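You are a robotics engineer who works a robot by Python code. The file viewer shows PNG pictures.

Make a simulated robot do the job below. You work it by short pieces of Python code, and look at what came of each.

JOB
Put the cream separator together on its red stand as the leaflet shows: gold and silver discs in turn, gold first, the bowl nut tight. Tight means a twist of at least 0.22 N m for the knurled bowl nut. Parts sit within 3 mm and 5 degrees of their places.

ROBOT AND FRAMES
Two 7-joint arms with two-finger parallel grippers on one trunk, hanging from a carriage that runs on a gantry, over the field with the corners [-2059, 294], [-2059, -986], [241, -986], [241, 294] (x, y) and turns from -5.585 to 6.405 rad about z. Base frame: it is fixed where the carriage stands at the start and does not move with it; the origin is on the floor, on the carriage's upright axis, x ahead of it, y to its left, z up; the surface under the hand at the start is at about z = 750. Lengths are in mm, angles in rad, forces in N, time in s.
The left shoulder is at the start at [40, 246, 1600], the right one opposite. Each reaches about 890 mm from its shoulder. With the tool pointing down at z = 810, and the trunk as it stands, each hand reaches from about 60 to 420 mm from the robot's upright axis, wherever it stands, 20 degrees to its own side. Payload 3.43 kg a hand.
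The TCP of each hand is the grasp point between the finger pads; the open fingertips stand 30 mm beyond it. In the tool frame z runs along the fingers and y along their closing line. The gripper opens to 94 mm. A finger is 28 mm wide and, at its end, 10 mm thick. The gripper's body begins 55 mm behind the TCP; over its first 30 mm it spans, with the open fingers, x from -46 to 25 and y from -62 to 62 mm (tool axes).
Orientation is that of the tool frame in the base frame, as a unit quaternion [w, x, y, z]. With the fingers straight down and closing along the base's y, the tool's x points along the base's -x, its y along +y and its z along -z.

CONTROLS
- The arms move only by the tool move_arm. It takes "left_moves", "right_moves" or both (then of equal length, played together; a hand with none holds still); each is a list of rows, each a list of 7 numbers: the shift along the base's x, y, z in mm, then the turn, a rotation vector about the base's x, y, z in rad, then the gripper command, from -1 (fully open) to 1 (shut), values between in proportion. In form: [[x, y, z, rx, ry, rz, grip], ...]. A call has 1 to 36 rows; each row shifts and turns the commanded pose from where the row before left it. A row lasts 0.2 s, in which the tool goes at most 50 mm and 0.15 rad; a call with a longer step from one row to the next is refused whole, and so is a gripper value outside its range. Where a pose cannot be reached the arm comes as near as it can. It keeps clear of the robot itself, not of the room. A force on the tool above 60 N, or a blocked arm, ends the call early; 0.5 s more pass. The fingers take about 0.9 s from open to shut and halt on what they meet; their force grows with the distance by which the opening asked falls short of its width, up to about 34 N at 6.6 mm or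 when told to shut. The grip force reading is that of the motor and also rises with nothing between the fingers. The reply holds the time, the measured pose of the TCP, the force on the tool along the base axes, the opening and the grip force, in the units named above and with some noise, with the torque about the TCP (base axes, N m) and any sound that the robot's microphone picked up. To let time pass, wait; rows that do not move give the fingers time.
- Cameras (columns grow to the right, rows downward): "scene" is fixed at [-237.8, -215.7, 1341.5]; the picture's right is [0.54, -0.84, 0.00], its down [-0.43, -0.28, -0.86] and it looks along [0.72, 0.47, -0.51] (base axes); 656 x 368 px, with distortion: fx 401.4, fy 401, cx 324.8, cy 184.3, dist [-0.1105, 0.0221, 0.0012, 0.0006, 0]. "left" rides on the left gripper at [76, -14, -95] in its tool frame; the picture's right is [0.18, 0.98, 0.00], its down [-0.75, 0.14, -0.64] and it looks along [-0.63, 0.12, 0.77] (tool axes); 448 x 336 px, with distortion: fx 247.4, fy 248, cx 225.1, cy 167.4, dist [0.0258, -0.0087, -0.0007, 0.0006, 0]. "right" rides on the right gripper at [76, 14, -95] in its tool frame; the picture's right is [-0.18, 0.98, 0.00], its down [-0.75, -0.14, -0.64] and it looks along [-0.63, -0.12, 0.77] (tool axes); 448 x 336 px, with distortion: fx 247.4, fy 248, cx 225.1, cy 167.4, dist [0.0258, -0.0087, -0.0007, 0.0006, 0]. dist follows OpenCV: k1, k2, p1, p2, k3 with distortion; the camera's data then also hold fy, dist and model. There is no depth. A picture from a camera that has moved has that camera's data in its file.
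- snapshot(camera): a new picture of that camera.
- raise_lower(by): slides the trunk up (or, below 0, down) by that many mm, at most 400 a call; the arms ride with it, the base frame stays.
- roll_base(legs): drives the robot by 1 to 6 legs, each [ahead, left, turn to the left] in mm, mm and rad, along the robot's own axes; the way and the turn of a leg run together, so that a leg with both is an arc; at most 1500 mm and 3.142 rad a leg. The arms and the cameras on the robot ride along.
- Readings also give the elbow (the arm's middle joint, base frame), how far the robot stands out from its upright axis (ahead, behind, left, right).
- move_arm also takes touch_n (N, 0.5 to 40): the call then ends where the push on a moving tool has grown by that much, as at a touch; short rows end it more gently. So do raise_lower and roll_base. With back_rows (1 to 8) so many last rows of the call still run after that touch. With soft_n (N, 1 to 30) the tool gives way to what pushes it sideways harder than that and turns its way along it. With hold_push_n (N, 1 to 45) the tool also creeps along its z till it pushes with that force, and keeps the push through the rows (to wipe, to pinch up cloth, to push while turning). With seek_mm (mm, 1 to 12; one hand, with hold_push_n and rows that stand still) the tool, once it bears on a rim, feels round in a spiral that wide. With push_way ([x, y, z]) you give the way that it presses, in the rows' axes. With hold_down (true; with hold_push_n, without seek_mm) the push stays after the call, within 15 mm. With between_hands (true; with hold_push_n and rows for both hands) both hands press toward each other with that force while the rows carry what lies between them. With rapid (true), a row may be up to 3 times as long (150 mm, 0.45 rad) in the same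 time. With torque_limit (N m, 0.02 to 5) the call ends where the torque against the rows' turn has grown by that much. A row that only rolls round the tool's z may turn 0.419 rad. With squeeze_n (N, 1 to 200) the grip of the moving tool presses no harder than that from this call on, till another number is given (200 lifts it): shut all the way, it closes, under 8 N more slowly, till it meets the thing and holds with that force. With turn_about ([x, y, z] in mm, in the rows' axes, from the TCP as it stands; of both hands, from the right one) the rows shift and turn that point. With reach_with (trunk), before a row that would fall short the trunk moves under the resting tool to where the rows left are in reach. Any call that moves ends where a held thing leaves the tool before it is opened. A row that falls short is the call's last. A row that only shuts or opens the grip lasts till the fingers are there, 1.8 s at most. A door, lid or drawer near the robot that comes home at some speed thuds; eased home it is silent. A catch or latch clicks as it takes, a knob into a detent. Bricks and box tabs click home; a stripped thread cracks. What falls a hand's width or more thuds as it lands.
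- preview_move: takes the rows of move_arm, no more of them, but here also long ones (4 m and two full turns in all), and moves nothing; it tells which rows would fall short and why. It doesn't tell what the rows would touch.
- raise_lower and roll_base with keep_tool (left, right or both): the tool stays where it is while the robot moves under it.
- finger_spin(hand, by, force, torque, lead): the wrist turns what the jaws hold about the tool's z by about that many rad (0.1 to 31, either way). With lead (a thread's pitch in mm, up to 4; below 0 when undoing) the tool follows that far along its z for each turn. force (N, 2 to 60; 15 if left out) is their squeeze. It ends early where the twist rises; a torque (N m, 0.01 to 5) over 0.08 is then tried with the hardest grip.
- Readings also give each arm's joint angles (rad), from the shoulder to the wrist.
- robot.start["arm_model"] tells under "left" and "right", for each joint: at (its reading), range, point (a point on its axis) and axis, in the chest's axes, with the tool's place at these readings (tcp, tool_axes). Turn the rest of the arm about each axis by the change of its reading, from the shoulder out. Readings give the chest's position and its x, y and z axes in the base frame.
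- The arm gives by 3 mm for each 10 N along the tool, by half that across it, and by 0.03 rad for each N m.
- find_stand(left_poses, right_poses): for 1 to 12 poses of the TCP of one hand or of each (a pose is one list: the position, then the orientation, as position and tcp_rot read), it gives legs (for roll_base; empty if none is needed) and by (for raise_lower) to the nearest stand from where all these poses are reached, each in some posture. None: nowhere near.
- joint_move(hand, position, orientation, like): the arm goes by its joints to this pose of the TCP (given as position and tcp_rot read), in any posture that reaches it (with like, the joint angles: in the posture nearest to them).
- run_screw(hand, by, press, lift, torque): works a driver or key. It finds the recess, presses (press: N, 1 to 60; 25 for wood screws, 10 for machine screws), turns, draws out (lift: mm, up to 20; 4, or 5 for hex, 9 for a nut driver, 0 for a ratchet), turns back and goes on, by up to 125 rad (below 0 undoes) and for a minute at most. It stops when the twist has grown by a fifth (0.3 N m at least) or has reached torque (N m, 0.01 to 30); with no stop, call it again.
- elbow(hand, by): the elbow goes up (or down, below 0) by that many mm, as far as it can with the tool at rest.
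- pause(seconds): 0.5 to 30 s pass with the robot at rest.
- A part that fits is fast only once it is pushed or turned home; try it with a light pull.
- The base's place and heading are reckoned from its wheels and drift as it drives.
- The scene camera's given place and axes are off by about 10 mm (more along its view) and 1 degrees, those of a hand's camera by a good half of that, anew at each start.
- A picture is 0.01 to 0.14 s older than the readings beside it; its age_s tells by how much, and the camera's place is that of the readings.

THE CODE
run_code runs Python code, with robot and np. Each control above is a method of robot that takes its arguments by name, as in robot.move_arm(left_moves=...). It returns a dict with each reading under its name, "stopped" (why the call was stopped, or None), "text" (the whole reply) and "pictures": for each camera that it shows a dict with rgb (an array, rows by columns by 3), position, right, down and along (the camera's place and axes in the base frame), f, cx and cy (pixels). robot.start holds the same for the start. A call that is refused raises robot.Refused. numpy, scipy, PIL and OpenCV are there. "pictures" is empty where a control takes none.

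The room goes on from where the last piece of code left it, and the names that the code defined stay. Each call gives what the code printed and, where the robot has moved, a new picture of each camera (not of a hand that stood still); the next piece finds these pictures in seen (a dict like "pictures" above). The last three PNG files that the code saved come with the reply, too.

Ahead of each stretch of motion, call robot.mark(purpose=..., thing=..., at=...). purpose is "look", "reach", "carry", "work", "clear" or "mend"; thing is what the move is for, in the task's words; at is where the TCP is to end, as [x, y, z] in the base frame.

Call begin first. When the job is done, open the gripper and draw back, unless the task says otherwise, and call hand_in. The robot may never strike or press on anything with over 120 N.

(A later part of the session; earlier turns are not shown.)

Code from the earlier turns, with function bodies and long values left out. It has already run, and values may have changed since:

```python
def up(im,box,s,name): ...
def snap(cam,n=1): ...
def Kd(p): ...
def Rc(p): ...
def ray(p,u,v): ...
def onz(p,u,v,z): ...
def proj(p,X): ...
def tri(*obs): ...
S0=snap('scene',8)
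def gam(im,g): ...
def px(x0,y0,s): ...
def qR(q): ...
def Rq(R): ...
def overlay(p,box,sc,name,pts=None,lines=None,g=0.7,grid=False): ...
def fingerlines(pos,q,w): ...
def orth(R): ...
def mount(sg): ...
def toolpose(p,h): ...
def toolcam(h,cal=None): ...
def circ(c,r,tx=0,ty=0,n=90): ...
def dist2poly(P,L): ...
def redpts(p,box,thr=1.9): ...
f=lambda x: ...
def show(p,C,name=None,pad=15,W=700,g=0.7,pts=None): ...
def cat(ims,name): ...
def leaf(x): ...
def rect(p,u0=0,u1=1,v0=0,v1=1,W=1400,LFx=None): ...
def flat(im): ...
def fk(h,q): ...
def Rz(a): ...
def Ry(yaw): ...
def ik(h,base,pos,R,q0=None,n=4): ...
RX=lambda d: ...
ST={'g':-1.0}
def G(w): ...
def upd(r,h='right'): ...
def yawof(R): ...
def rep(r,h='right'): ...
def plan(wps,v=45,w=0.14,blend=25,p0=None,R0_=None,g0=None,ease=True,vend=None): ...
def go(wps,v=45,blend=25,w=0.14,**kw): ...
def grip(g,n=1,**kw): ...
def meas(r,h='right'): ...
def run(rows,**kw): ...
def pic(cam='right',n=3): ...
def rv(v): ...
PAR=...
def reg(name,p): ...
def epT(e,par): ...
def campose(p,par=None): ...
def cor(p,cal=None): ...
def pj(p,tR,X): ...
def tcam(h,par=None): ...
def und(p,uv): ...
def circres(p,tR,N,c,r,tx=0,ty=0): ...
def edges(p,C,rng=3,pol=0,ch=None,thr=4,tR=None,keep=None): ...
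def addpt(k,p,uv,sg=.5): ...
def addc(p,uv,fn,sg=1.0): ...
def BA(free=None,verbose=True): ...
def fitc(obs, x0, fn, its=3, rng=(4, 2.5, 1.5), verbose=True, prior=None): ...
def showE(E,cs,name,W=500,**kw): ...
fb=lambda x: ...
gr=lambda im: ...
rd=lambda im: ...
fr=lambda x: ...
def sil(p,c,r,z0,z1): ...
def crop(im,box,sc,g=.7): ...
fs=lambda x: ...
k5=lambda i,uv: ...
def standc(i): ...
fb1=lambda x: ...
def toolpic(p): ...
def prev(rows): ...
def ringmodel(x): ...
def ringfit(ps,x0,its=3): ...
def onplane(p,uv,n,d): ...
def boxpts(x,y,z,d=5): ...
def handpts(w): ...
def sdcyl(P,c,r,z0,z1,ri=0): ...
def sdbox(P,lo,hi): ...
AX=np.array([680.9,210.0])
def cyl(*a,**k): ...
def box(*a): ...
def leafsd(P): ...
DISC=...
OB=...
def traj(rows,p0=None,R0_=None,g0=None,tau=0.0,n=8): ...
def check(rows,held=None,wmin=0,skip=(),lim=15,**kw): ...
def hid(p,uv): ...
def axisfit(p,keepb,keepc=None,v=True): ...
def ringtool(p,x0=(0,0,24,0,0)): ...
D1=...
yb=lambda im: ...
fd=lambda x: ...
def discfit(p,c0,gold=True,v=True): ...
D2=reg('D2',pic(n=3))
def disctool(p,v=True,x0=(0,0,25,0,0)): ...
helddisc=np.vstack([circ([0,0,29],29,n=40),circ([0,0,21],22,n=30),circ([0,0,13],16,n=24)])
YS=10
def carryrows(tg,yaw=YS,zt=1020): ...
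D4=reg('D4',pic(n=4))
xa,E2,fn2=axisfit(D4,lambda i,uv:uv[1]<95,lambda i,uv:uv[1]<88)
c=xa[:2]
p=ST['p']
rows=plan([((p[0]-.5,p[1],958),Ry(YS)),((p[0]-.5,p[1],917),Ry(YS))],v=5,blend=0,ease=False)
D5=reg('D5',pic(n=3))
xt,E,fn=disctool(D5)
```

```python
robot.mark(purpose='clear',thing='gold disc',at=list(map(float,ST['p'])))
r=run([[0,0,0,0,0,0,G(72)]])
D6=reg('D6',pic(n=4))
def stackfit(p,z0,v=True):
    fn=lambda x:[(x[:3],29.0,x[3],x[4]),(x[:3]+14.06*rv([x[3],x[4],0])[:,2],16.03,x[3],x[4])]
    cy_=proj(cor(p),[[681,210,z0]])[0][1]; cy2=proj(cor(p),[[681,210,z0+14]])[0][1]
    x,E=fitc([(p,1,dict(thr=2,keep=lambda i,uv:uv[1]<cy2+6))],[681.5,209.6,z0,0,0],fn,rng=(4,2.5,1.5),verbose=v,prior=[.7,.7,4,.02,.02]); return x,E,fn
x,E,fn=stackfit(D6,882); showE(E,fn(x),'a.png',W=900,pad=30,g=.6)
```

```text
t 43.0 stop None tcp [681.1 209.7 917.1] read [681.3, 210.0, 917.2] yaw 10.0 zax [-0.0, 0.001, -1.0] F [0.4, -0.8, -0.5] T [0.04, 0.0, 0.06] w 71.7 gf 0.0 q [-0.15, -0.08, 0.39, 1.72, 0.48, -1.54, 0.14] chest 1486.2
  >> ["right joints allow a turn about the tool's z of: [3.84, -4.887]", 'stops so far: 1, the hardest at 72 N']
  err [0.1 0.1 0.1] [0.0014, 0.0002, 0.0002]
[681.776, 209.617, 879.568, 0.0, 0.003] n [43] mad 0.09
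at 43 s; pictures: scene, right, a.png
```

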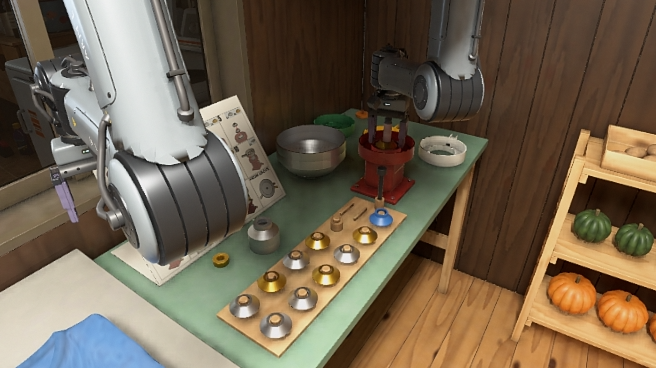

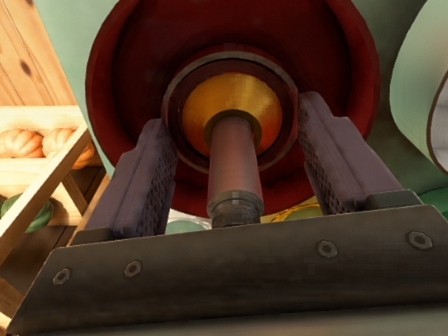

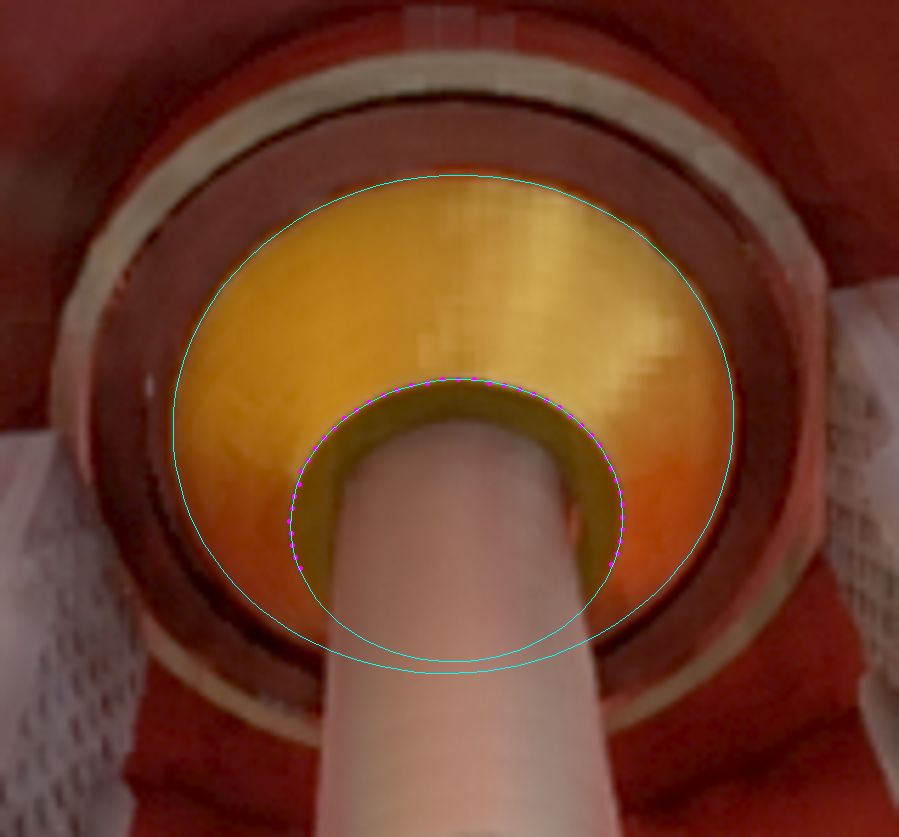

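```python
STK=[x[2]]
for k,p in(('gB',D1),('gB',D2),('g3',D2)):
    xx,E,fn=discfit(p,DISC[k]); 
def gridpos(i,j,o=(434.8,210.6),a=-0.0185): 
    return np.array(o)+Rz(a)[:2,:2]@np.array([-78.*i,-78.*j])
IJ={'gA':(0,0),'g3':(1,0),'sB':(2,0),'g5':(3,0),'sD':(4,0),'blue':(-1,1),'gB':(0,1),'sA':(1,1),'g4':(2,1),'sC':(3,1),'sE':(4,1)}
S11=reg('S11',pic('scene',4))
for k,ij in IJ.items(): print(k,gridpos(*ij))
show(S0,[circ([*gridpos(*ij),z],r_) for ij in IJ.values() for z,r_ in((769.9,29),(784,16))],'a.png',W=1300,pad=5)
```

```text
[433.449, 132.453, 770.01] n [42, 49, 24] mad 0.25
[433.22, 132.69, 769.334] n [46, 65, 34] mad 0.19
[356.366, 211.767, 770.134] n [30, 31] mad 0.25
gA [434.8 210.6]
g3 [356.8 212. ]
sB [278.8 213.5]
g5 [200.8 214.9]
sD [122.9 216.4]
blue [511.3 131.2]
gB [433.4 132.6]
sA [355.4 134.1]
g4 [277.4 135.5]
sC [199.4 136.9]
sE [121.4 138.4]
at 43 s; pictures: a.png
```

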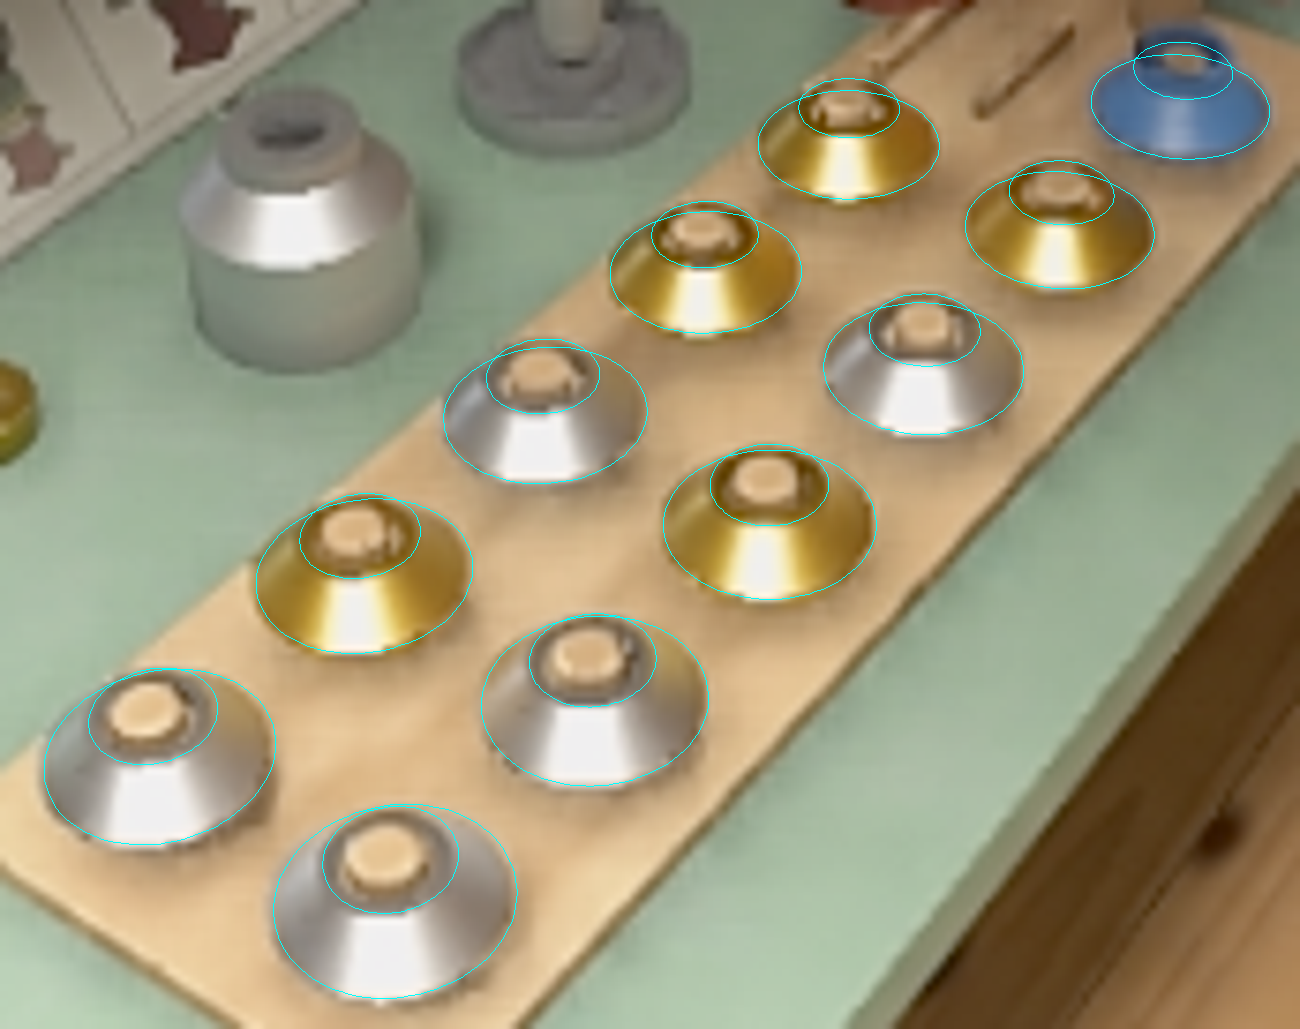

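```python
for k,ij in IJ.items():
    DISC[k]=gridpos(*ij); OB[k]=cyl(DISC[k],29.5,756,772); OB[k+'peg']=cyl(DISC[k],17,756,790)
OB.pop('gA'); 
def NAME(k): return {'g':'gold disc','s':'silver disc','b':'blue top disc'}[k[0]]
def fetchrows(c,zg=794.8,yaw=45,w=72,zpre=42):
    p=ST['p']; y0=yawof(ST['R']); b=-np.array([np.cos(np.radians(y0)),np.sin(np.radians(y0))]); c=np.array(c,float)
    W=[((*(p[:2]+b*8),max(p[2]+22,950)),Ry(y0),G(w))]
    m=p[:2]+b*90; W.append(((*m,max(968,p[2]+25)),Ry(y0+.2*(yaw-y0))))
    e=(c-m)/np.linalg.norm(c-m); L=np.linalg.norm(c-m)
    W.append(((*(c-e*min(45,L*.3)),zg+zpre+(55 if L>200 else 85)),Ry(y0+.9*(yaw-y0))))
    W.append(((*c,zg+zpre),Ry(yaw)))
    rows=plan(W,blend=25,v=46)
    return rows+[[0,0,-zpre*f,0,0,0,G(w)] for f in(.4,.35,.25)]
def fetch(k,**kw):
    c=DISC[k]; rows=fetchrows(c,**kw)
    ok=prev(rows); cl=check(rows,lim=9,skip=('bbase','board',('body','spindle')))
    if not ok or cl<2.5: print('NOT RUN'); return None
    robot.mark(purpose='reach',thing=NAME(k),at=[float(c[0]),float(c[1]),795.])
    r=run(rows+[[0,0,0,0,0,0,1.0]],squeeze_n=12); OB.pop(k)
    p=pic(n=3); xt,E,fn=disctool(p); showE(E,fn(xt),'a.png',W=500,pad=25); ST['xt']=xt; ST['last']=p
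    return r['stopped'] is None and 53<r['right_gripper_width']<60 and xt[2]<28.3
print(fetch('sA'))
```

```text
every row is in reach
    ('finger', 'sA') (6.3, 14, [356.0, 134.0, 801.0])
t 47.6 stop None tcp [355.1 134.3 794.5] read [354.9, 134.5, 794.8] yaw 44.9 zax [0.001, -0.001, -1.0] F [-0.5, -0.2, -1.2] T [0.02, -0.04, 0.04] w 55.5 gf 9.8 q [-0.6, 0.04, -0.44, 1.62, 0.42, -1.01, 0.44] chest 1486.2
  >> ["right joints allow a turn about the tool's z of: [0.524, -6.283]", 'stops so far: 1, the hardest at 72 N']
  err [-0.8  0.9 -0.9] [-0.0019, -0.0028, -0.0046]
[-1.142, -0.211, 25.22, -0.005, -0.001] n [30, 72, 39] mad 0.11
True
at 48 s; pictures: scene, right, a.png
```

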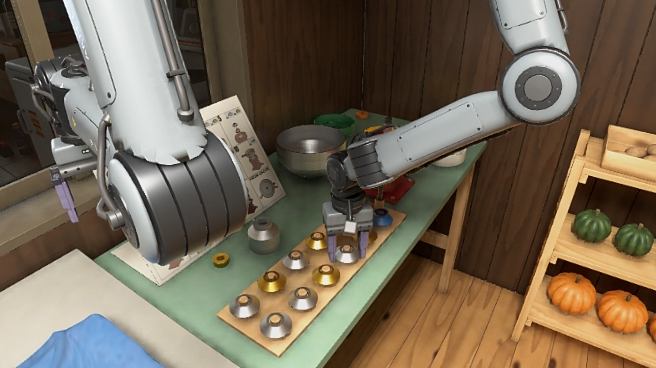

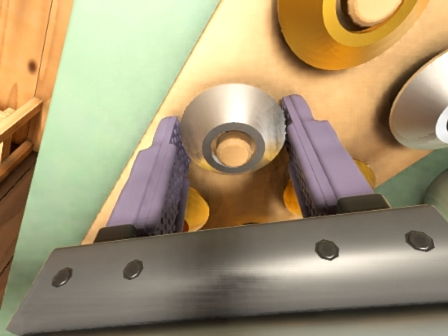

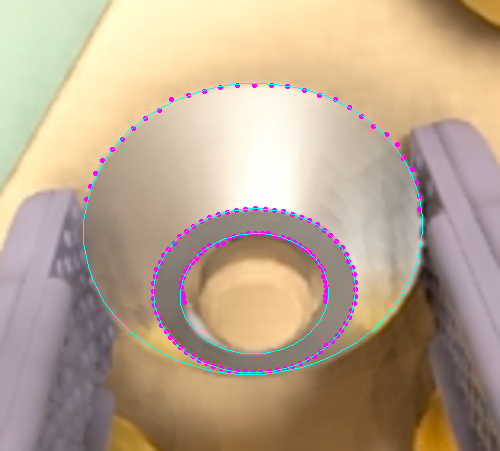

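```python
def axisfit(p,keepb,keepc=None,v=True):
    obs=[(p,0,dict(keep=keepb,pol=1,ch=rd))]
    if keepc: obs.append((p,1,dict(keep=keepc,pol=-1,ch=rd)))
    fn=lambda x:[(x,PAR['bb'][3]),((x[0],x[1],x[2]+10.7),PAR['stand'][3])]
    x,E=fitc(obs,[681.5,209.7,883.3],fn,rng=(3,2,1.5),verbose=v,prior=[5,5,.5]); return x,E,fn
AXV=np.array([681.7,209.6])
def place(k,pitch,toolfit=None,held=None):
    toolfit=toolfit or disctool; held=helddisc if held is None else held
    xt=ST['xt']; off=(Ry(YS)@xt[:3])[:2]; tg=(*(AXV-off),976+xt[2]); zrel=max(916.5,STK[-1]+pitch+2.5+xt[2])
    rows=carryrows(tg)
    if not prev(rows) or check(rows,held=held,wmin=56,skip=(k+'peg','board','rail','rail2'),lim=9)<4: print('NOT RUN'); return False
    robot.mark(purpose='carry',thing=NAME(k),at=[float(tg[0]),float(tg[1]),float(zrel)])
    r=run(rows); p=pic(n=3); x2,E,fn=toolfit(p,x0=xt); xa,E2,fn2=axisfit(p,lambda i,uv:uv[1]<85,lambda i,uv:uv[1]<88)
    im=[show(toolpic(p),[circ(*c) for c in fn(x2)],W=450,pts=np.vstack([e[2] for e in E]),g=.6),show(p,[circ(*c) for c in fn2(xa)],W=550,pts=np.vstack([e[2] for e in E2]),g=.6)]; cat(im,'a.png')
    if r['stopped'] or np.linalg.norm(x2[:3]-xt[:3])>2 or np.abs(x2[3:5]).max()>.08 or np.linalg.norm(xa[:2]-AXV)>3: print('CHECK'); return False
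    xm=(x2+xt)/2; dw=ST['p']+ST['R']@xm[:3]; d=.75*xa[:2]+.25*AXV-dw[:2]; print('corr',d); q0=ST['p']; z0=q0[2]
    n_=int(np.ceil((z0-12-zrel-6)/15)); rows=[[d[0],d[1],-12,0,0,0,1]]+[[0,0,-(z0-12-zrel-6)/n_,0,0,0,1]]*n_+[[0,0,-6,0,0,0,1]]
    r=run([list(map(float,x)) for x in rows]); p=pic(n=2); x3,E,fn=toolfit(p,x0=xm); ST['last']=p
    if r['stopped'] or abs(x3[2]-xm[2])>2.5 or np.abs(x3[3:5]).max()>.1: print('CHECK2'); showE(E,fn(x3),'b.png',W=700,pad=30); return False
    robot.mark(purpose='clear',thing=NAME(k),at=list(map(float,ST['p'])))
    r=run([[0,0,0,0,0,0,G(72)]]); p=pic(n=3); ST['last']=p
    if k!='blue':
        x,E,fn=stackfit(p,STK[-1]+pitch); STK.append(x[2]); print('stack',np.round(STK,1)); showE(E,fn(x),'b.png',W=600,pad=25,g=.6)
    return True
print(place('sA',4.5))
```

```text
every row is in reach
t 50.3 stop None tcp [ 680.5  209.9 1001. ] read [681.1, 209.9, 1000.9] yaw 10.1 zax [0.0, -0.002, -1.0] F [-0.1, -0.6, -0.2] T [-0.02, 0.0, 0.02] w 55.5 gf 10.3 q [-0.21, 0.09, 0.24, 1.95, 0.62, -1.81, 0.19] chest 1486.2
  >> ["right joints allow a turn about the tool's z of: [3.142, 0.0]", 'stops so far: 1, the hardest at 72 N']
  err [-0.1  0.9 -0.8] [-0.004, -0.0003, 0.003]
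[-0.374, -0.159, 24.549, -0.003, 0.02] n [30, 71, 39] mad 0.11
[681.472, 209.868, 882.587] n [42, 20] mad 0.25
corr [0.3 0. ]
t 52.1 stop None tcp [680.8 210.  916.5] read [681.7, 209.7, 916.6] yaw 10.1 zax [0.0, -0.003, -1.0] F [0.0, -0.6, -0.5] T [0.02, 0.0, 0.03] w 55.5 gf 9.7 q [-0.15, -0.07, 0.36, 1.71, 0.58, -1.54, 0.06] chest 1486.2
  >> ["right joints allow a turn about the tool's z of: [3.84, -4.887]", 'stops so far: 1, the hardest at 72 N']
  err [ 0.1  0.3 -0.1] [-0.0025, 0.0001, 0.0024]
[-1.113, -0.241, 25.045, 0.003, 0.001] n [30, 54, 33] mad 0.20
t 53.1 stop None tcp [680.8 210.1 916.5] read [681.8, 209.8, 916.7] yaw 10.2 zax [0.0, -0.003, -1.0] F [0.5, -0.9, 0.2] T [0.01, -0.01, -0.03] w 71.6 gf 0.1 q [-0.15, -0.07, 0.36, 1.71, 0.58, -1.54, 0.06] chest 1486.2
  >> ["right joints allow a turn about the tool's z of: [3.84, -4.887]", 'stops so far: 1, the hardest at 72 N']
  err [0.1 0.3 0. ] [-0.0002, -0.001, 0.0015]
[681.838, 209.775, 883.635, -0.002, 0.001] n [41] mad 0.09
stack [879.6 883.6]
True
at 53 s; pictures: scene, right, a.png, b.png
```

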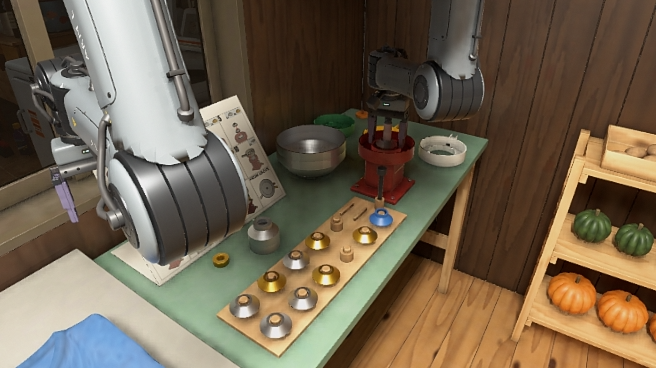

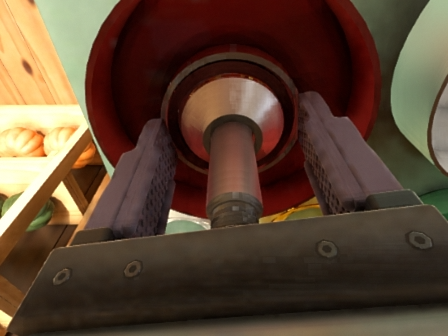

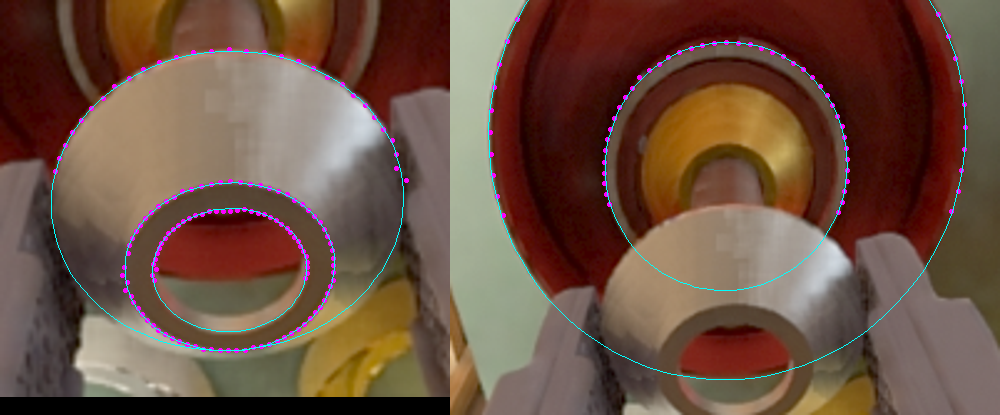

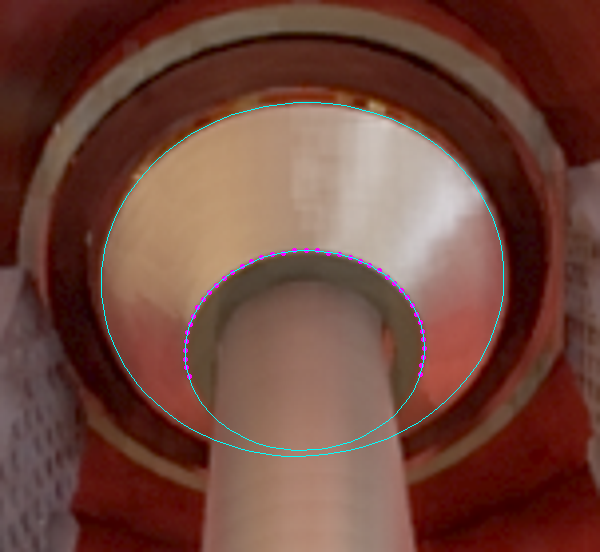

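```python
YS=0
def cycle(k):
    OB['stack']=cyl(AX,29.5,880,STK[-1]+1); OB['stack2']=cyl(AX,22,880,STK[-1]+9)
    print('==',k)
    return bool(fetch(k)) and place(k,4.0)
print(cycle('gB') and cycle('sB'))
```

```text
== gB
every row is in reach
    ('finger', 'gB') (6.4, 13, [434.0, 133.0, 801.0])
    ('finger', 'stack') (6.9, 1, [681.0, 210.0, 917.0])
t 57.6 stop None tcp [433.3 132.8 794.8] read [433.7, 132.8, 794.6] yaw 44.9 zax [-0.001, 0.0, -1.0] F [0.7, 0.9, 0.3] T [-0.03, 0.01, 0.01] w 55.9 gf 10.1 q [-0.62, -0.17, -0.03, 1.66, 0.29, -1.02, 0.09] chest 1486.1
  >> ["right joints allow a turn about the tool's z of: [0.0, -6.109]", 'stops so far: 1, the hardest at 72 N']
  err [-0.3  0.7  0. ] [0.0008, 0.003, -0.0051]
[-0.095, -0.191, 26.205, 0.004, 0.002] n [31, 72, 42] mad 0.13
every row is in reach
t 60.1 stop None tcp [ 681.8  209.3 1002.2] read [683.0, 207.8, 1002.7] yaw 10.0 zax [-0.0, 0.002, -1.0] F [0.2, -0.3, -0.3] T [0.01, -0.02, -0.01] w 55.9 gf 9.5 q [-0.21, 0.1, 0.24, 1.95, 0.66, -1.81, 0.16] chest 1486.1
  >> ["right joints allow a turn about the tool's z of: [3.142, 0.0]", 'stops so far: 1, the hardest at 72 N']
  err [ 0.6 -1.7 -0.1] [0.0042, 0.0007, -0.0012]
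[0.314, -0.195, 25.82, 0.007, 0.015] n [30, 68, 43] mad 0.11
[681.5, 210.207, 882.411] n [43, 20] mad 0.21
corr [-0.2  1. ]
t 61.9 stop None tcp [681.6 210.4 916.8] read [682.3, 210.5, 917.8] yaw 10.0 zax [-0.0, 0.002, -1.0] F [0.3, 0.0, -0.9] T [-0.02, 0.0, -0.04] w 55.9 gf 9.7 q [-0.14, -0.08, 0.37, 1.71, 0.62, -1.54, 0.02] chest 1486.1
  >> ["right joints allow a turn about the tool's z of: [3.84, -4.887]", 'stops so far: 1, the hardest at 72 N']
  err [-0.2  0.6  0.8] [0.002, 0.0006, -0.0007]
[-0.508, -0.311, 26.265, 0.012, -0.01] n [31, 55, 40] mad 0.19
t 62.7 stop None tcp [681.5 210.6 916.9] read [682.3, 210.7, 917.9] yaw 9.9 zax [-0.0, 0.003, -1.0] F [-0.1, 0.0, 0.5] T [0.01, 0.02, 0.03] w 71.5 gf 0.0 q [-0.14, -0.08, 0.37, 1.71, 0.62, -1.54, 0.02] chest 1486.1
  >> ["right joints allow a turn about the tool's z of: [3.84, -4.887]", 'stops so far: 1, the hardest at 72 N']
  err [-0.2  0.5  0.6] [0.0013, -0.0007, -0.0004]
[681.871, 210.49, 887.359, -0.001, 0.001] n [41] mad 0.09
stack [879.6 883.6 887.4]
== sB
every row is in reach
    ('finger', 'stack') (6.0, 1, [681.0, 211.0, 917.0])
    ('finger', 'sB') (6.1, 16, [279.0, 213.0, 803.0])
t 67.8 stop None tcp [279.  213.2 794.7] read [279.7, 212.3, 794.9] yaw 45.1 zax [0.001, -0.002, -1.0] F [0.6, -0.3, -0.3] T [-0.01, 0.01, -0.02] w 55.5 gf 9.6 q [-0.35, -0.0, -0.73, 1.42, 0.53, -1.1, 0.62] chest 1486.1
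  >> ["right joints allow a turn about the tool's z of: [0.524, -6.283]", 'stops so far: 1, the hardest at 72 N']
  err [ 0.5 -0.9 -0.5] [-0.0052, -0.0023, 0.0025]
[-0.908, -0.232, 25.74, -0.006, -0.001] n [31, 71, 40] mad 0.11
every row is in reach
t 70.9 stop None tcp [ 680.8  210.  1001.8] read [680.6, 210.2, 1002.1] yaw 9.9 zax [-0.002, 0.001, -1.0] F [-0.2, -0.3, 0.3] T [0.04, 0.0, 0.0] w 55.5 gf 10.5 q [-0.21, 0.18, 0.15, 1.92, 0.88, -1.84, 0.04] chest 1486.4
  >> ["right joints allow a turn about the tool's z of: [3.142, 0.0]", 'stops so far: 1, the hardest at 72 N']
  err [-0.   0.5  0.3] [0.0016, 0.004, -0.0025]
[-0.3, -0.216, 25.086, -0.002, 0.014] n [30, 71, 40] mad 0.11
[681.573, 209.606, 882.705] n [42, 20] mad 0.18
corr [ 0.2 -0.3]
t 72.7 stop None tcp [681.4 209.6 919.8] read [682.2, 209.8, 920.7] yaw 9.9 zax [-0.002, 0.002, -1.0] F [-1.2, 0.0, 4.4] T [0.09, 0.04, 0.02] w 55.5 gf 10.2 q [-0.12, -0.06, 0.34, 1.69, 0.83, -1.55, -0.15] chest 1486.6
  >> ["right joints allow a turn about the tool's z of: [3.665, -4.712]", 'stops so far: 1, the hardest at 72 N']
  err [ 1.4 -0.2  0.6] [0.0034, 0.0012, -0.0013]
[-1.232, -0.304, 25.543, -0.005, -0.013] n [30, 53, 34] mad 0.21
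t 73.8 stop None tcp [681.7 209.6 919.9] read [682.2, 209.9, 920.7] yaw 9.9 zax [-0.002, 0.002, -1.0] F [-1.4, 0.1, 0.1] T [0.02, -0.01, 0.0] w 71.5 gf 0.1 q [-0.12, -0.06, 0.33, 1.69, 0.83, -1.55, -0.15] chest 1486.4
  >> ["right joints allow a turn about the tool's z of: [3.665, -4.712]", 'stops so far: 1, the hardest at 72 N']
  err [ 1.  -0.1  0.4] [0.0002, -0.0012, -0.0009]
[682.615, 209.467, 890.228, 0.003, 0.001] n [40] mad 0.10
stack [879.6 883.6 887.4 890.2]
True
at 74 s; pictures: scene, right, a.png, b.png
```

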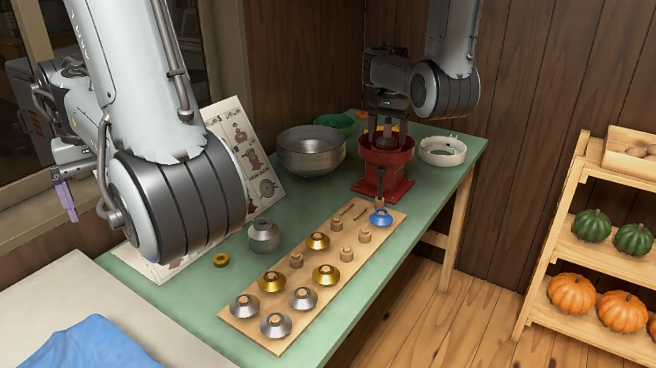

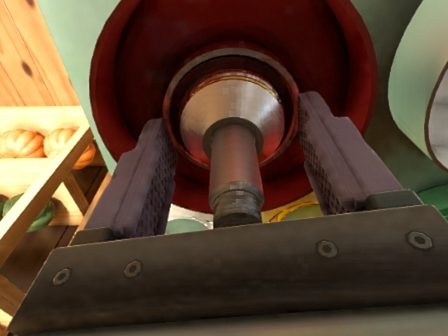

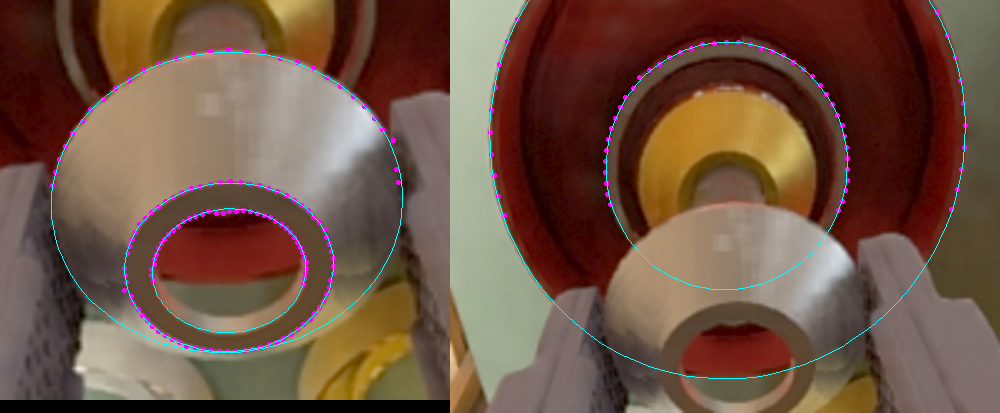

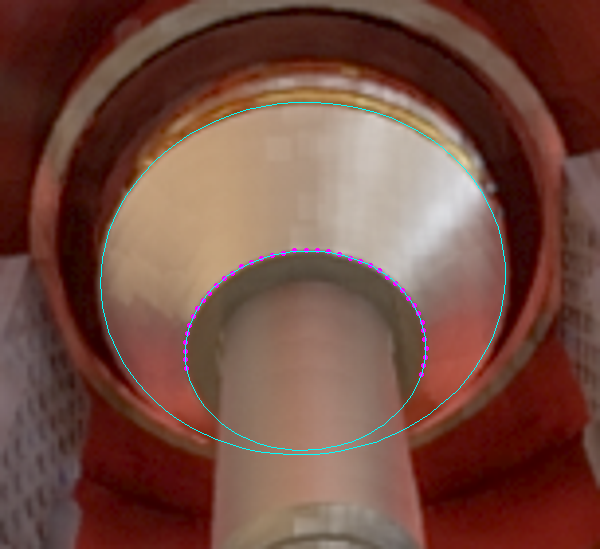

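```python
def place(k,pitch,toolfit=None,held=None,dz=35.5):
    toolfit=toolfit or disctool; held=helddisc if held is None else held
    xt=ST['xt']; off=(Ry(YS)@xt[:3])[:2]; tg=(*(AXV-off),976+xt[2]); zrel=max(916.5,STK[-1]+dz)
    rows=carryrows(tg,yaw=YS)
    if not prev(rows) or check(rows,held=held,wmin=56,skip=(k+'peg','board','rail','rail2'),lim=9)<4: print('NOT RUN'); return False
    robot.mark(purpose='carry',thing=NAME(k),at=[float(tg[0]),float(tg[1]),float(zrel)])
    r=run(rows); p=pic(n=3); x2,E,fn=toolfit(p,x0=xt); xa,E2,fn2=axisfit(p,lambda i,uv:uv[1]<85,lambda i,uv:uv[1]<88)
    im=[show(toolpic(p),[circ(*c) for c in fn(x2)],W=450,pts=np.vstack([e[2] for e in E]),g=.6),show(p,[circ(*c) for c in fn2(xa)],W=550,pts=np.vstack([e[2] for e in E2]),g=.6)]; cat(im,'a.png'); ST['over']=p
    if r['stopped'] or np.linalg.norm(x2[:3]-xt[:3])>2 or np.abs(x2[3:5]).max()>.08 or np.linalg.norm(xa[:2]-AXV)>3: print('CHECK'); return False
    xm=.3*x2+.7*xt; dw=ST['p']+ST['R']@xm[:3]; d=.75*xa[:2]+.25*AXV-dw[:2]; print('corr',d); q0=ST['p']; z0=q0[2]
    n_=int(np.ceil((z0-12-zrel-6)/15)); rows=[[d[0],d[1],-12,0,0,0,1]]+[[0,0,-(z0-12-zrel-6)/n_,0,0,0,1]]*n_+[[0,0,-6,0,0,0,1]]
    r=run([list(map(float,x)) for x in rows]); p=pic(n=2); x3,E,fn=toolfit(p,x0=xm); ST['last']=p
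    if r['stopped'] or abs(x3[2]-xm[2])>2.5 or np.abs(x3[3:5]).max()>.1: print('CHECK2'); showE(E,fn(x3),'b.png',W=700,pad=30); return False
    robot.mark(purpose='clear',thing=NAME(k),at=list(map(float,ST['p'])))
    r=run([[0,0,0,0,0,0,G(72)]]); p=pic(n=3); ST['last']=p
    if k!='blue':
        x,E,fn=stackfit(p,STK[-1]+pitch); STK.append(x[2]+(x[0]-681.7)*1.2); print('stack',np.round(STK,1)); showE(E,fn(x),'b.png',W=600,pad=25,g=.6)
    return True
STK[-1]=891.3
print(cycle('g3') and cycle('sC'))
```

```text
== g3
every row is in reach
    ('finger', 'stack') (6.1, 1, [681.0, 210.0, 921.0])
    ('finger', 'g3') (6.1, 14, [357.0, 212.0, 803.0])
t 78.6 stop None tcp [356.6 212.  794.5] read [355.8, 211.5, 793.5] yaw 45.2 zax [0.002, -0.002, -1.0] F [0.3, -0.7, 0.0] T [0.03, 0.0, -0.01] w 55.8 gf 9.9 q [-0.44, -0.15, -0.36, 1.48, 0.58, -1.03, 0.15] chest 1486.9
  >> ["right joints allow a turn about the tool's z of: [0.0, -6.283]", 'stops so far: 1, the hardest at 72 N']
  err [-0.8  0.  -1. ] [-0.0041, -0.0058, 0.0069]
[-0.931, -0.288, 25.816, -0.002, -0.004] n [31, 72, 41] mad 0.14
every row is in reach
t 81.3 stop None tcp [ 680.8  209.2 1001.8] read [681.1, 207.2, 1001.8] yaw -0.1 zax [-0.0, -0.001, -1.0] F [-0.6, -0.2, 0.0] T [0.04, -0.02, 0.0] w 55.8 gf 10.1 q [-0.2, 0.27, 0.05, 1.9, 1.11, -1.88, 0.11] chest 1487.1
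  >> ["right joints allow a turn about the tool's z of: [2.967, 0.0]", 'stops so far: 1, the hardest at 72 N']
  err [-0.  -2.1  0.1] [-0.0016, 0.0005, -0.0023]
[-0.171, -0.215, 25.024, -0.002, 0.016] n [31, 69, 40] mad 0.12
[681.93, 210.164, 882.623] n [42, 20] mad 0.16
corr [0.4 1.1]
t 82.8 stop None tcp [680.9 210.5 926.8] read [681.0, 211.4, 926.8] yaw -0.0 zax [-0.0, -0.001, -1.0] F [0.7, -1.6, 0.7] T [-0.01, -0.02, 0.03] w 55.8 gf 9.9 q [-0.1, -0.01, 0.26, 1.67, 1.07, -1.58, -0.14] chest 1487.1
  >> ["right joints allow a turn about the tool's z of: [3.491, -4.887]", 'stops so far: 1, the hardest at 72 N']
  err [-0.8  0.5  0. ] [-0.0005, -0.0005, 0.0015]
[-0.734, -0.095, 22.914, 0.008, 0.013] n [27, 61, 28] mad 0.22
CHECK2
False
at 83 s; pictures: scene, right, a.png, b.png
```

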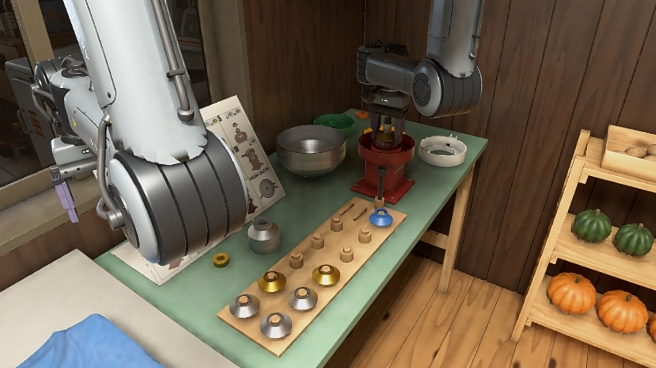

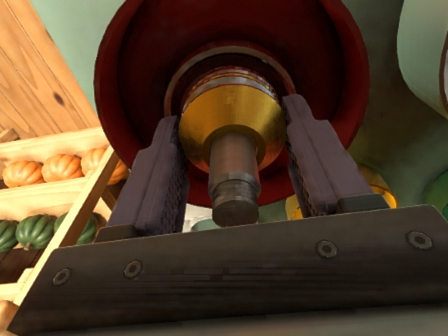

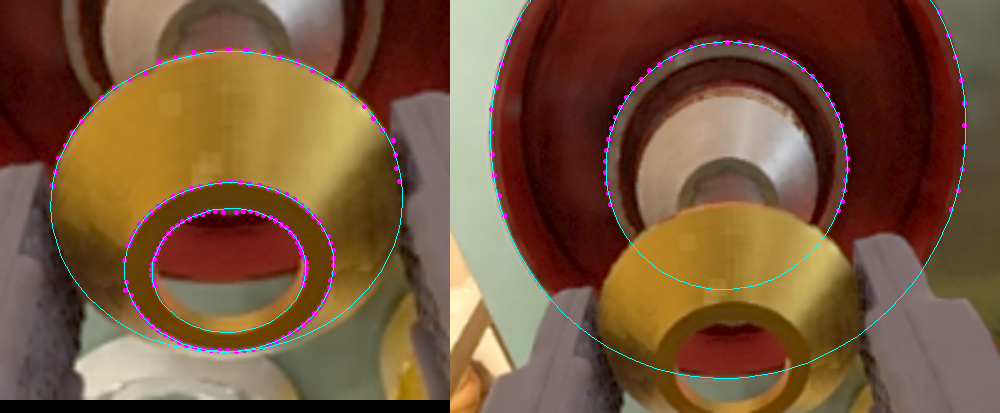

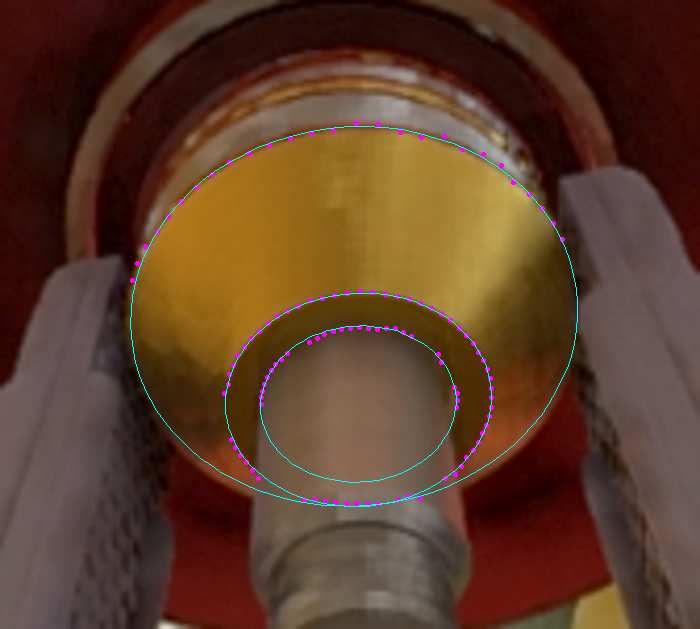

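```python
def release(k,pitch=4.0):
    robot.mark(purpose='clear',thing=NAME(k),at=list(map(float,ST['p'])))
    r=run([[0,0,0,0,0,0,G(72)]]); p=pic(n=3); ST['last']=p
    if k!='blue':
        x,E,fn=stackfit(p,STK[-1]+pitch); STK.append(x[2]+(x[0]-681.7)*1.2); print('stack',np.round(STK,1)); showE(E,fn(x),'b.png',W=600,pad=25,g=.6)
        return abs(STK[-1]-STK[-2]-pitch)<1.8
    return True
def place(k,pitch,toolfit=None,held=None,dz=35.5):
    toolfit=toolfit or disctool; held=helddisc if held is None else held
    xt=ST['xt']; off=(Ry(YS)@xt[:3])[:2]; tg=(*(AXV-off),976+xt[2]); zrel=max(916.5,STK[-1]+dz)
    rows=carryrows(tg,yaw=YS)
    if not prev(rows) or check(rows,held=held,wmin=56,skip=(k+'peg','board','rail','rail2'),lim=9)<4: print('NOT RUN'); return False
    robot.mark(purpose='carry',thing=NAME(k),at=[float(tg[0]),float(tg[1]),float(zrel)])
    r=run(rows); p=pic(n=3); x2,E,fn=toolfit(p,x0=xt); xa,E2,fn2=axisfit(p,lambda i,uv:uv[1]<85,lambda i,uv:uv[1]<88)
    im=[show(toolpic(p),[circ(*c) for c in fn(x2)],W=450,pts=np.vstack([e[2] for e in E]),g=.6),show(p,[circ(*c) for c in fn2(xa)],W=550,pts=np.vstack([e[2] for e in E2]),g=.6)]; cat(im,'a.png'); ST['over']=p
    if r['stopped'] or np.linalg.norm(x2[:3]-xt[:3])>2 or np.abs(x2[3:5]).max()>.08 or np.linalg.norm(xa[:2]-AXV)>3: print('CHECK'); return False
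    xm=.3*x2+.7*xt; dw=ST['p']+ST['R']@xm[:3]; d=.5*(xa[:2]-dw[:2]); print('corr',d); q0=ST['p']; z0=q0[2]
    n_=int(np.ceil((z0-12-zrel-6)/14)); rows=[[d[0],d[1],-12,0,0,0,1]]+[[0,0,-(z0-12-zrel-6)/n_,0,0,0,1]]*n_+[[0,0,-6,0,0,0,1]]
    r=run([list(map(float,x)) for x in rows]); p=pic(n=2); x3,E,fn=toolfit(p,x0=xm); ST['last']=p
    if r['stopped'] or abs(x3[2]-xm[2])>3.5 or np.abs(x3[3:5]).max()>.1: print('CHECK2'); showE(E,fn(x3),'b.png',W=700,pad=30); return False
    return release(k,pitch)
print(release('g3') and cycle('sC'))
```

```text
t 83.8 stop None tcp [680.7 210.6 926.8] read [681.0, 211.4, 927.0] yaw -0.0 zax [0.0, -0.001, -1.0] F [0.5, 0.6, 0.3] T [0.01, 0.01, 0.02] w 71.9 gf 0.0 q [-0.1, -0.01, 0.26, 1.68, 1.07, -1.58, -0.14] chest 1487.1
  >> ["right joints allow a turn about the tool's z of: [3.491, -4.887]", 'stops so far: 1, the hardest at 72 N']
  err [-0.6  0.3  0.1] [-0.0002, -0.0005, -0.0002]
[681.611, 209.745, 895.103, 0.0, 0.0] n [41] mad 0.09
stack [879.6 883.6 887.4 891.3 895. ]
== sC
every row is in reach
    ('finger', 'stack') (6.1, 1, [681.0, 211.0, 927.0])
    ('finger', 'sC') (6.2, 17, [200.0, 137.0, 803.0])
t 89.0 stop None tcp [199.6 136.7 794.7] read [199.9, 135.1, 795.1] yaw 44.9 zax [0.0, 0.0, -1.0] F [-0.2, 0.3, 0.3] T [-0.01, 0.01, 0.02] w 55.7 gf 9.8 q [-0.51, -0.09, -0.83, 1.36, 0.74, -0.91, 0.52] chest 1487.8
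  >> ["right joints allow a turn about the tool's z of: [0.175, -6.283]", 'stops so far: 1, the hardest at 72 N']
  err [ 0.6 -0.9 -0.2] [0.0003, -0.0011, -0.0049]
[-1.012, -0.157, 25.282, -0.005, 0.003] n [30, 72, 39] mad 0.10
every row is in reach
t 92.4 stop None tcp [ 680.9  210.  1000.9] read [681.3, 209.8, 1001.2] yaw -0.0 zax [-0.001, -0.001, -1.0] F [-0.3, -0.4, 0.0] T [-0.03, -0.01, 0.0] w 55.7 gf 10.1 q [-0.19, 0.28, 0.03, 1.88, 1.14, -1.88, 0.09] chest 1485.4
  >> ["right joints allow a turn about the tool's z of: [2.967, 0.0]", 'stops so far: 1, the hardest at 72 N']
  err [ 0.8  0.9 -1.3] [-0.0037, 0.0025, -0.0009]
[-0.551, -0.212, 24.739, 0.001, 0.016] n [30, 71, 39] mad 0.16
[681.037, 209.319, 883.128] n [42, 20] mad 0.18
corr [-0.4 -0.2]
t 94.0 stop None tcp [680.3 210.2 930.3] read [680.1, 211.2, 929.4] yaw -0.1 zax [-0.001, -0.003, -1.0] F [-1.2, 0.2, 0.8] T [0.01, -0.02, 0.02] w 55.7 gf 10.4 q [-0.1, 0.01, 0.24, 1.68, 1.11, -1.6, -0.16] chest 1485.4
  >> ["right joints allow a turn about the tool's z of: [3.491, -4.887]", 'stops so far: 1, the hardest at 72 N']
  err [-0.9  1.3 -0.5] [-0.0026, 0.0011, -0.0017]
[-1.483, -0.186, 25.068, -0.002, -0.021] n [29, 65, 22] mad 0.15
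t 94.7 stop None tcp [680.1 210.5 930.2] read [680.1, 211.2, 929.4] yaw -0.1 zax [-0.002, -0.003, -1.0] F [0.2, 1.2, 0.6] T [-0.01, -0.01, 0.04] w 71.8 gf 0.0 q [-0.1, 0.01, 0.24, 1.68, 1.11, -1.6, -0.16] chest 1485.4
  >> ["right joints allow a turn about the tool's z of: [3.491, -4.887]", 'stops so far: 1, the hardest at 72 N']
  err [-0.6  0.9 -0.3] [-0.0015, 0.0006, -0.001]
[681.409, 209.969, 898.467, -0.002, -0.002] n [41] mad 0.08
stack [879.6 883.6 887.4 891.3 895.  898.1]
True
at 95 s; pictures: scene, right, a.png, b.png
```

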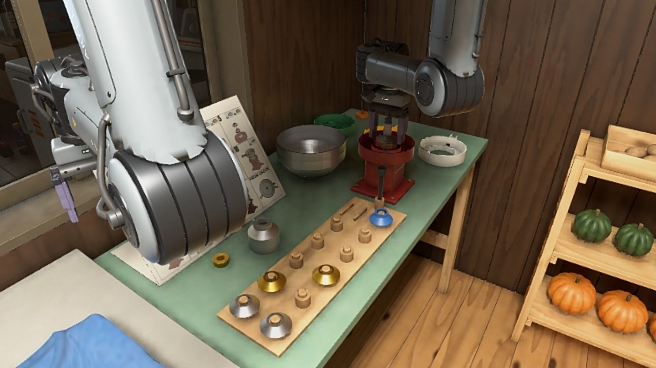

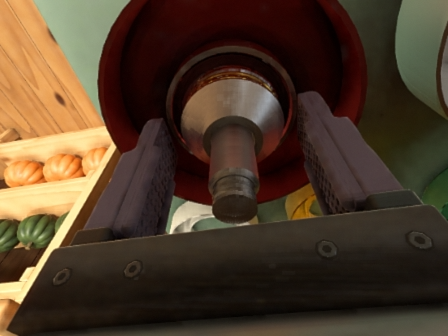

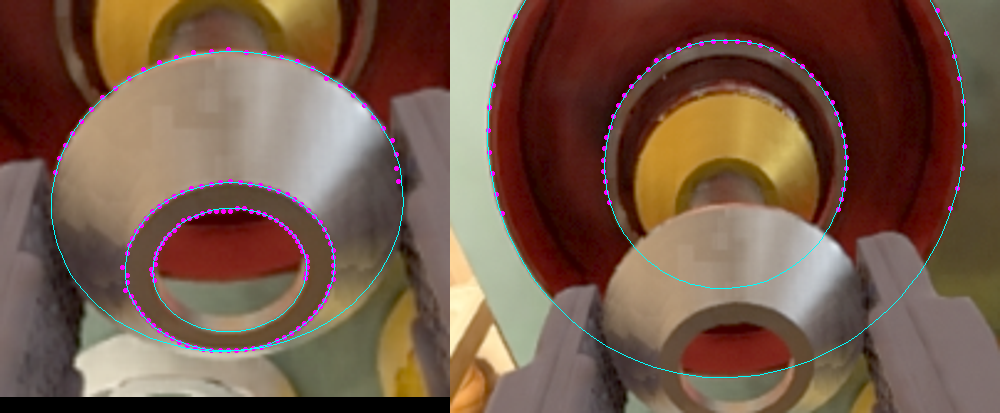

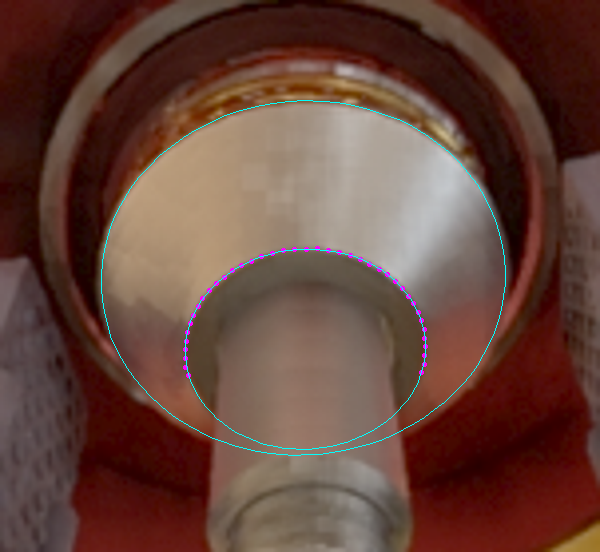

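```python
STK[-1]=898.6
print(cycle('g4') and cycle('sD'))
```

```text
== g4
every row is in reach
    ('finger', 'stack') (6.2, 1, [680.0, 210.0, 931.0])
    ('finger', 'g4') (6.3, 16, [278.0, 136.0, 801.0])
t 99.7 stop None tcp [277.5 135.4 795. ] read [277.6, 134.7, 795.5] yaw 45.0 zax [-0.002, 0.001, -1.0] F [0.5, 0.0, 1.2] T [-0.05, -0.02, -0.01] w 55.8 gf 9.9 q [-0.63, -0.14, -0.5, 1.52, 0.64, -0.89, 0.24] chest 1487.1
  >> ["right joints allow a turn about the tool's z of: [0.0, -6.283]", 'stops so far: 1, the hardest at 72 N']
  err [ 0.3 -0.3  0.6] [0.0036, 0.0057, 0.0012]
[-0.924, -0.219, 26.457, 0.005, -0.001] n [31, 72, 41] mad 0.11
every row is in reach
t 102.8 stop None tcp [ 680.6  209.5 1003. ] read [681.8, 208.1, 1004.2] yaw 0.0 zax [0.001, -0.0, -1.0] F [-0.2, 0.1, 0.2] T [0.01, 0.01, 0.0] w 55.8 gf 9.7 q [-0.2, 0.28, 0.04, 1.91, 1.12, -1.88, 0.11] chest 1486.8
  >> ["right joints allow a turn about the tool's z of: [2.967, 0.0]", 'stops so far: 1, the hardest at 72 N']
  err [-0.4 -1.1  1.7] [-0.0007, -0.0035, 0.001]
[-0.569, -0.209, 26.023, 0.007, 0.01] n [30, 68, 41] mad 0.12
[681.713, 209.789, 881.07] n [43, 20] mad 0.18
corr [0.1 0.3]
t 104.4 stop None tcp [680.7 210.  934. ] read [680.8, 210.1, 934.7] yaw 0.1 zax [0.003, -0.0, -1.0] F [-0.4, -0.1, -0.1] T [0.01, -0.01, -0.03] w 55.8 gf 10.0 q [-0.11, 0.01, 0.23, 1.7, 1.1, -1.61, -0.14] chest 1486.8
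  >> ["right joints allow a turn about the tool's z of: [3.316, -4.712]", 'stops so far: 1, the hardest at 72 N']
  err [-0.2  0.8 -0.3] [-0.0001, -0.0038, 0.0031]
[-0.191, -0.085, 25.76, 0.002, 0.023] n [30, 64, 34] mad 0.22
t 105.4 stop None tcp [680.6 210.2 933.9] read [680.7, 210.1, 934.5] yaw 0.1 zax [0.004, -0.0, -1.0] F [0.9, -0.1, 0.4] T [0.0, -0.04, 0.01] w 71.9 gf 0.1 q [-0.11, 0.01, 0.23, 1.7, 1.1, -1.61, -0.14] chest 1486.8
  >> ["right joints allow a turn about the tool's z of: [3.316, -4.712]", 'stops so far: 1, the hardest at 72 N']
  err [-0.3  0.6 -0.3] [-0.0001, -0.0023, 0.0019]
[681.7, 209.892, 902.781, -0.002, 0.002] n [41] mad 0.10
stack [879.6 883.6 887.4 891.3 895.  898.6 902.8]
== sD
every row is in reach
    ('finger', 'sD') (6.2, 19, [123.0, 216.0, 802.0])
    ('finger', 'stack') (6.4, 1, [680.0, 210.0, 934.0])
t 112.0 stop None tcp [123.2 216.5 794.7] read [124.4, 217.1, 793.7] yaw 44.9 zax [-0.0, -0.0, -1.0] F [0.1, 0.0, 0.4] T [-0.03, -0.01, 0.03] w 55.8 gf 9.8 q [-0.12, -0.13, -1.2, 1.09, 0.4, -1.14, 1.24] chest 1486.8
  >> ["right joints allow a turn about the tool's z of: [0.175, -2.793]", 'stops so far: 1, the hardest at 72 N']
  err [ 1.3  0.6 -0.4] [-0.0009, 0.0005, -0.0042]
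[-0.873, -0.216, 25.708, -0.002, -0.004] n [29, 71, 40] mad 0.11
every row is in reach
t 115.7 stop None tcp [ 680.9  209.6 1001.8] read [682.1, 209.0, 1002.2] yaw 0.1 zax [-0.0, -0.001, -1.0] F [-0.4, -0.3, 0.3] T [-0.01, -0.03, 0.01] w 55.8 gf 9.4 q [-0.22, 0.12, 0.21, 1.94, 0.72, -1.82, 0.3] chest 1486.9
  >> ["right joints allow a turn about the tool's z of: [2.967, -0.175]", 'stops so far: 1, the hardest at 72 N']
  err [ 0.2 -0.7  0.2] [-0.0016, 0.0002, 0.0026]
[-0.293, -0.246, 25.142, 0.003, 0.012] n [30, 68, 41] mad 0.10
[681.528, 209.915, 881.704] n [43, 20] mad 0.17
corr [-0.   0.3]
t 117.1 stop None tcp [680.8 209.9 938.5] read [680.5, 209.6, 939.5] yaw 0.1 zax [-0.0, -0.001, -1.0] F [-0.3, 0.6, 0.0] T [-0.01, 0.0, -0.01] w 55.8 gf 9.9 q [-0.17, -0.02, 0.3, 1.77, 0.7, -1.62, 0.19] chest 1486.9
  >> ["right joints allow a turn about the tool's z of: [3.316, -4.712]", 'stops so far: 1, the hardest at 72 N']
  err [-0.3 -0.1  0.6] [-0.0008, -0.0, 0.0011]
[-1.167, -0.268, 25.756, 0.004, -0.013] n [30, 66, 21] mad 0.19
t 117.9 stop None tcp [680.7 209.8 938.6] read [680.5, 209.6, 939.7] yaw 0.1 zax [0.0, -0.001, -1.0] F [-0.7, 0.4, -0.9] T [0.0, -0.04, 0.02] w 71.9 gf 0.1 q [-0.17, -0.02, 0.3, 1.77, 0.7, -1.62, 0.19] chest 1486.9
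  >> ["right joints allow a turn about the tool's z of: [3.316, -4.712]", 'stops so far: 1, the hardest at 72 N']
  err [-0.1 -0.1  0.6] [-0.0004, -0.0013, 0.0007]
[681.476, 209.506, 905.935, 0.001, 0.001] n [41] mad 0.09
stack [879.6 883.6 887.4 891.3 895.  898.6 902.8 905.7]
True
at 118 s; pictures: scene, right, a.png, b.png
```

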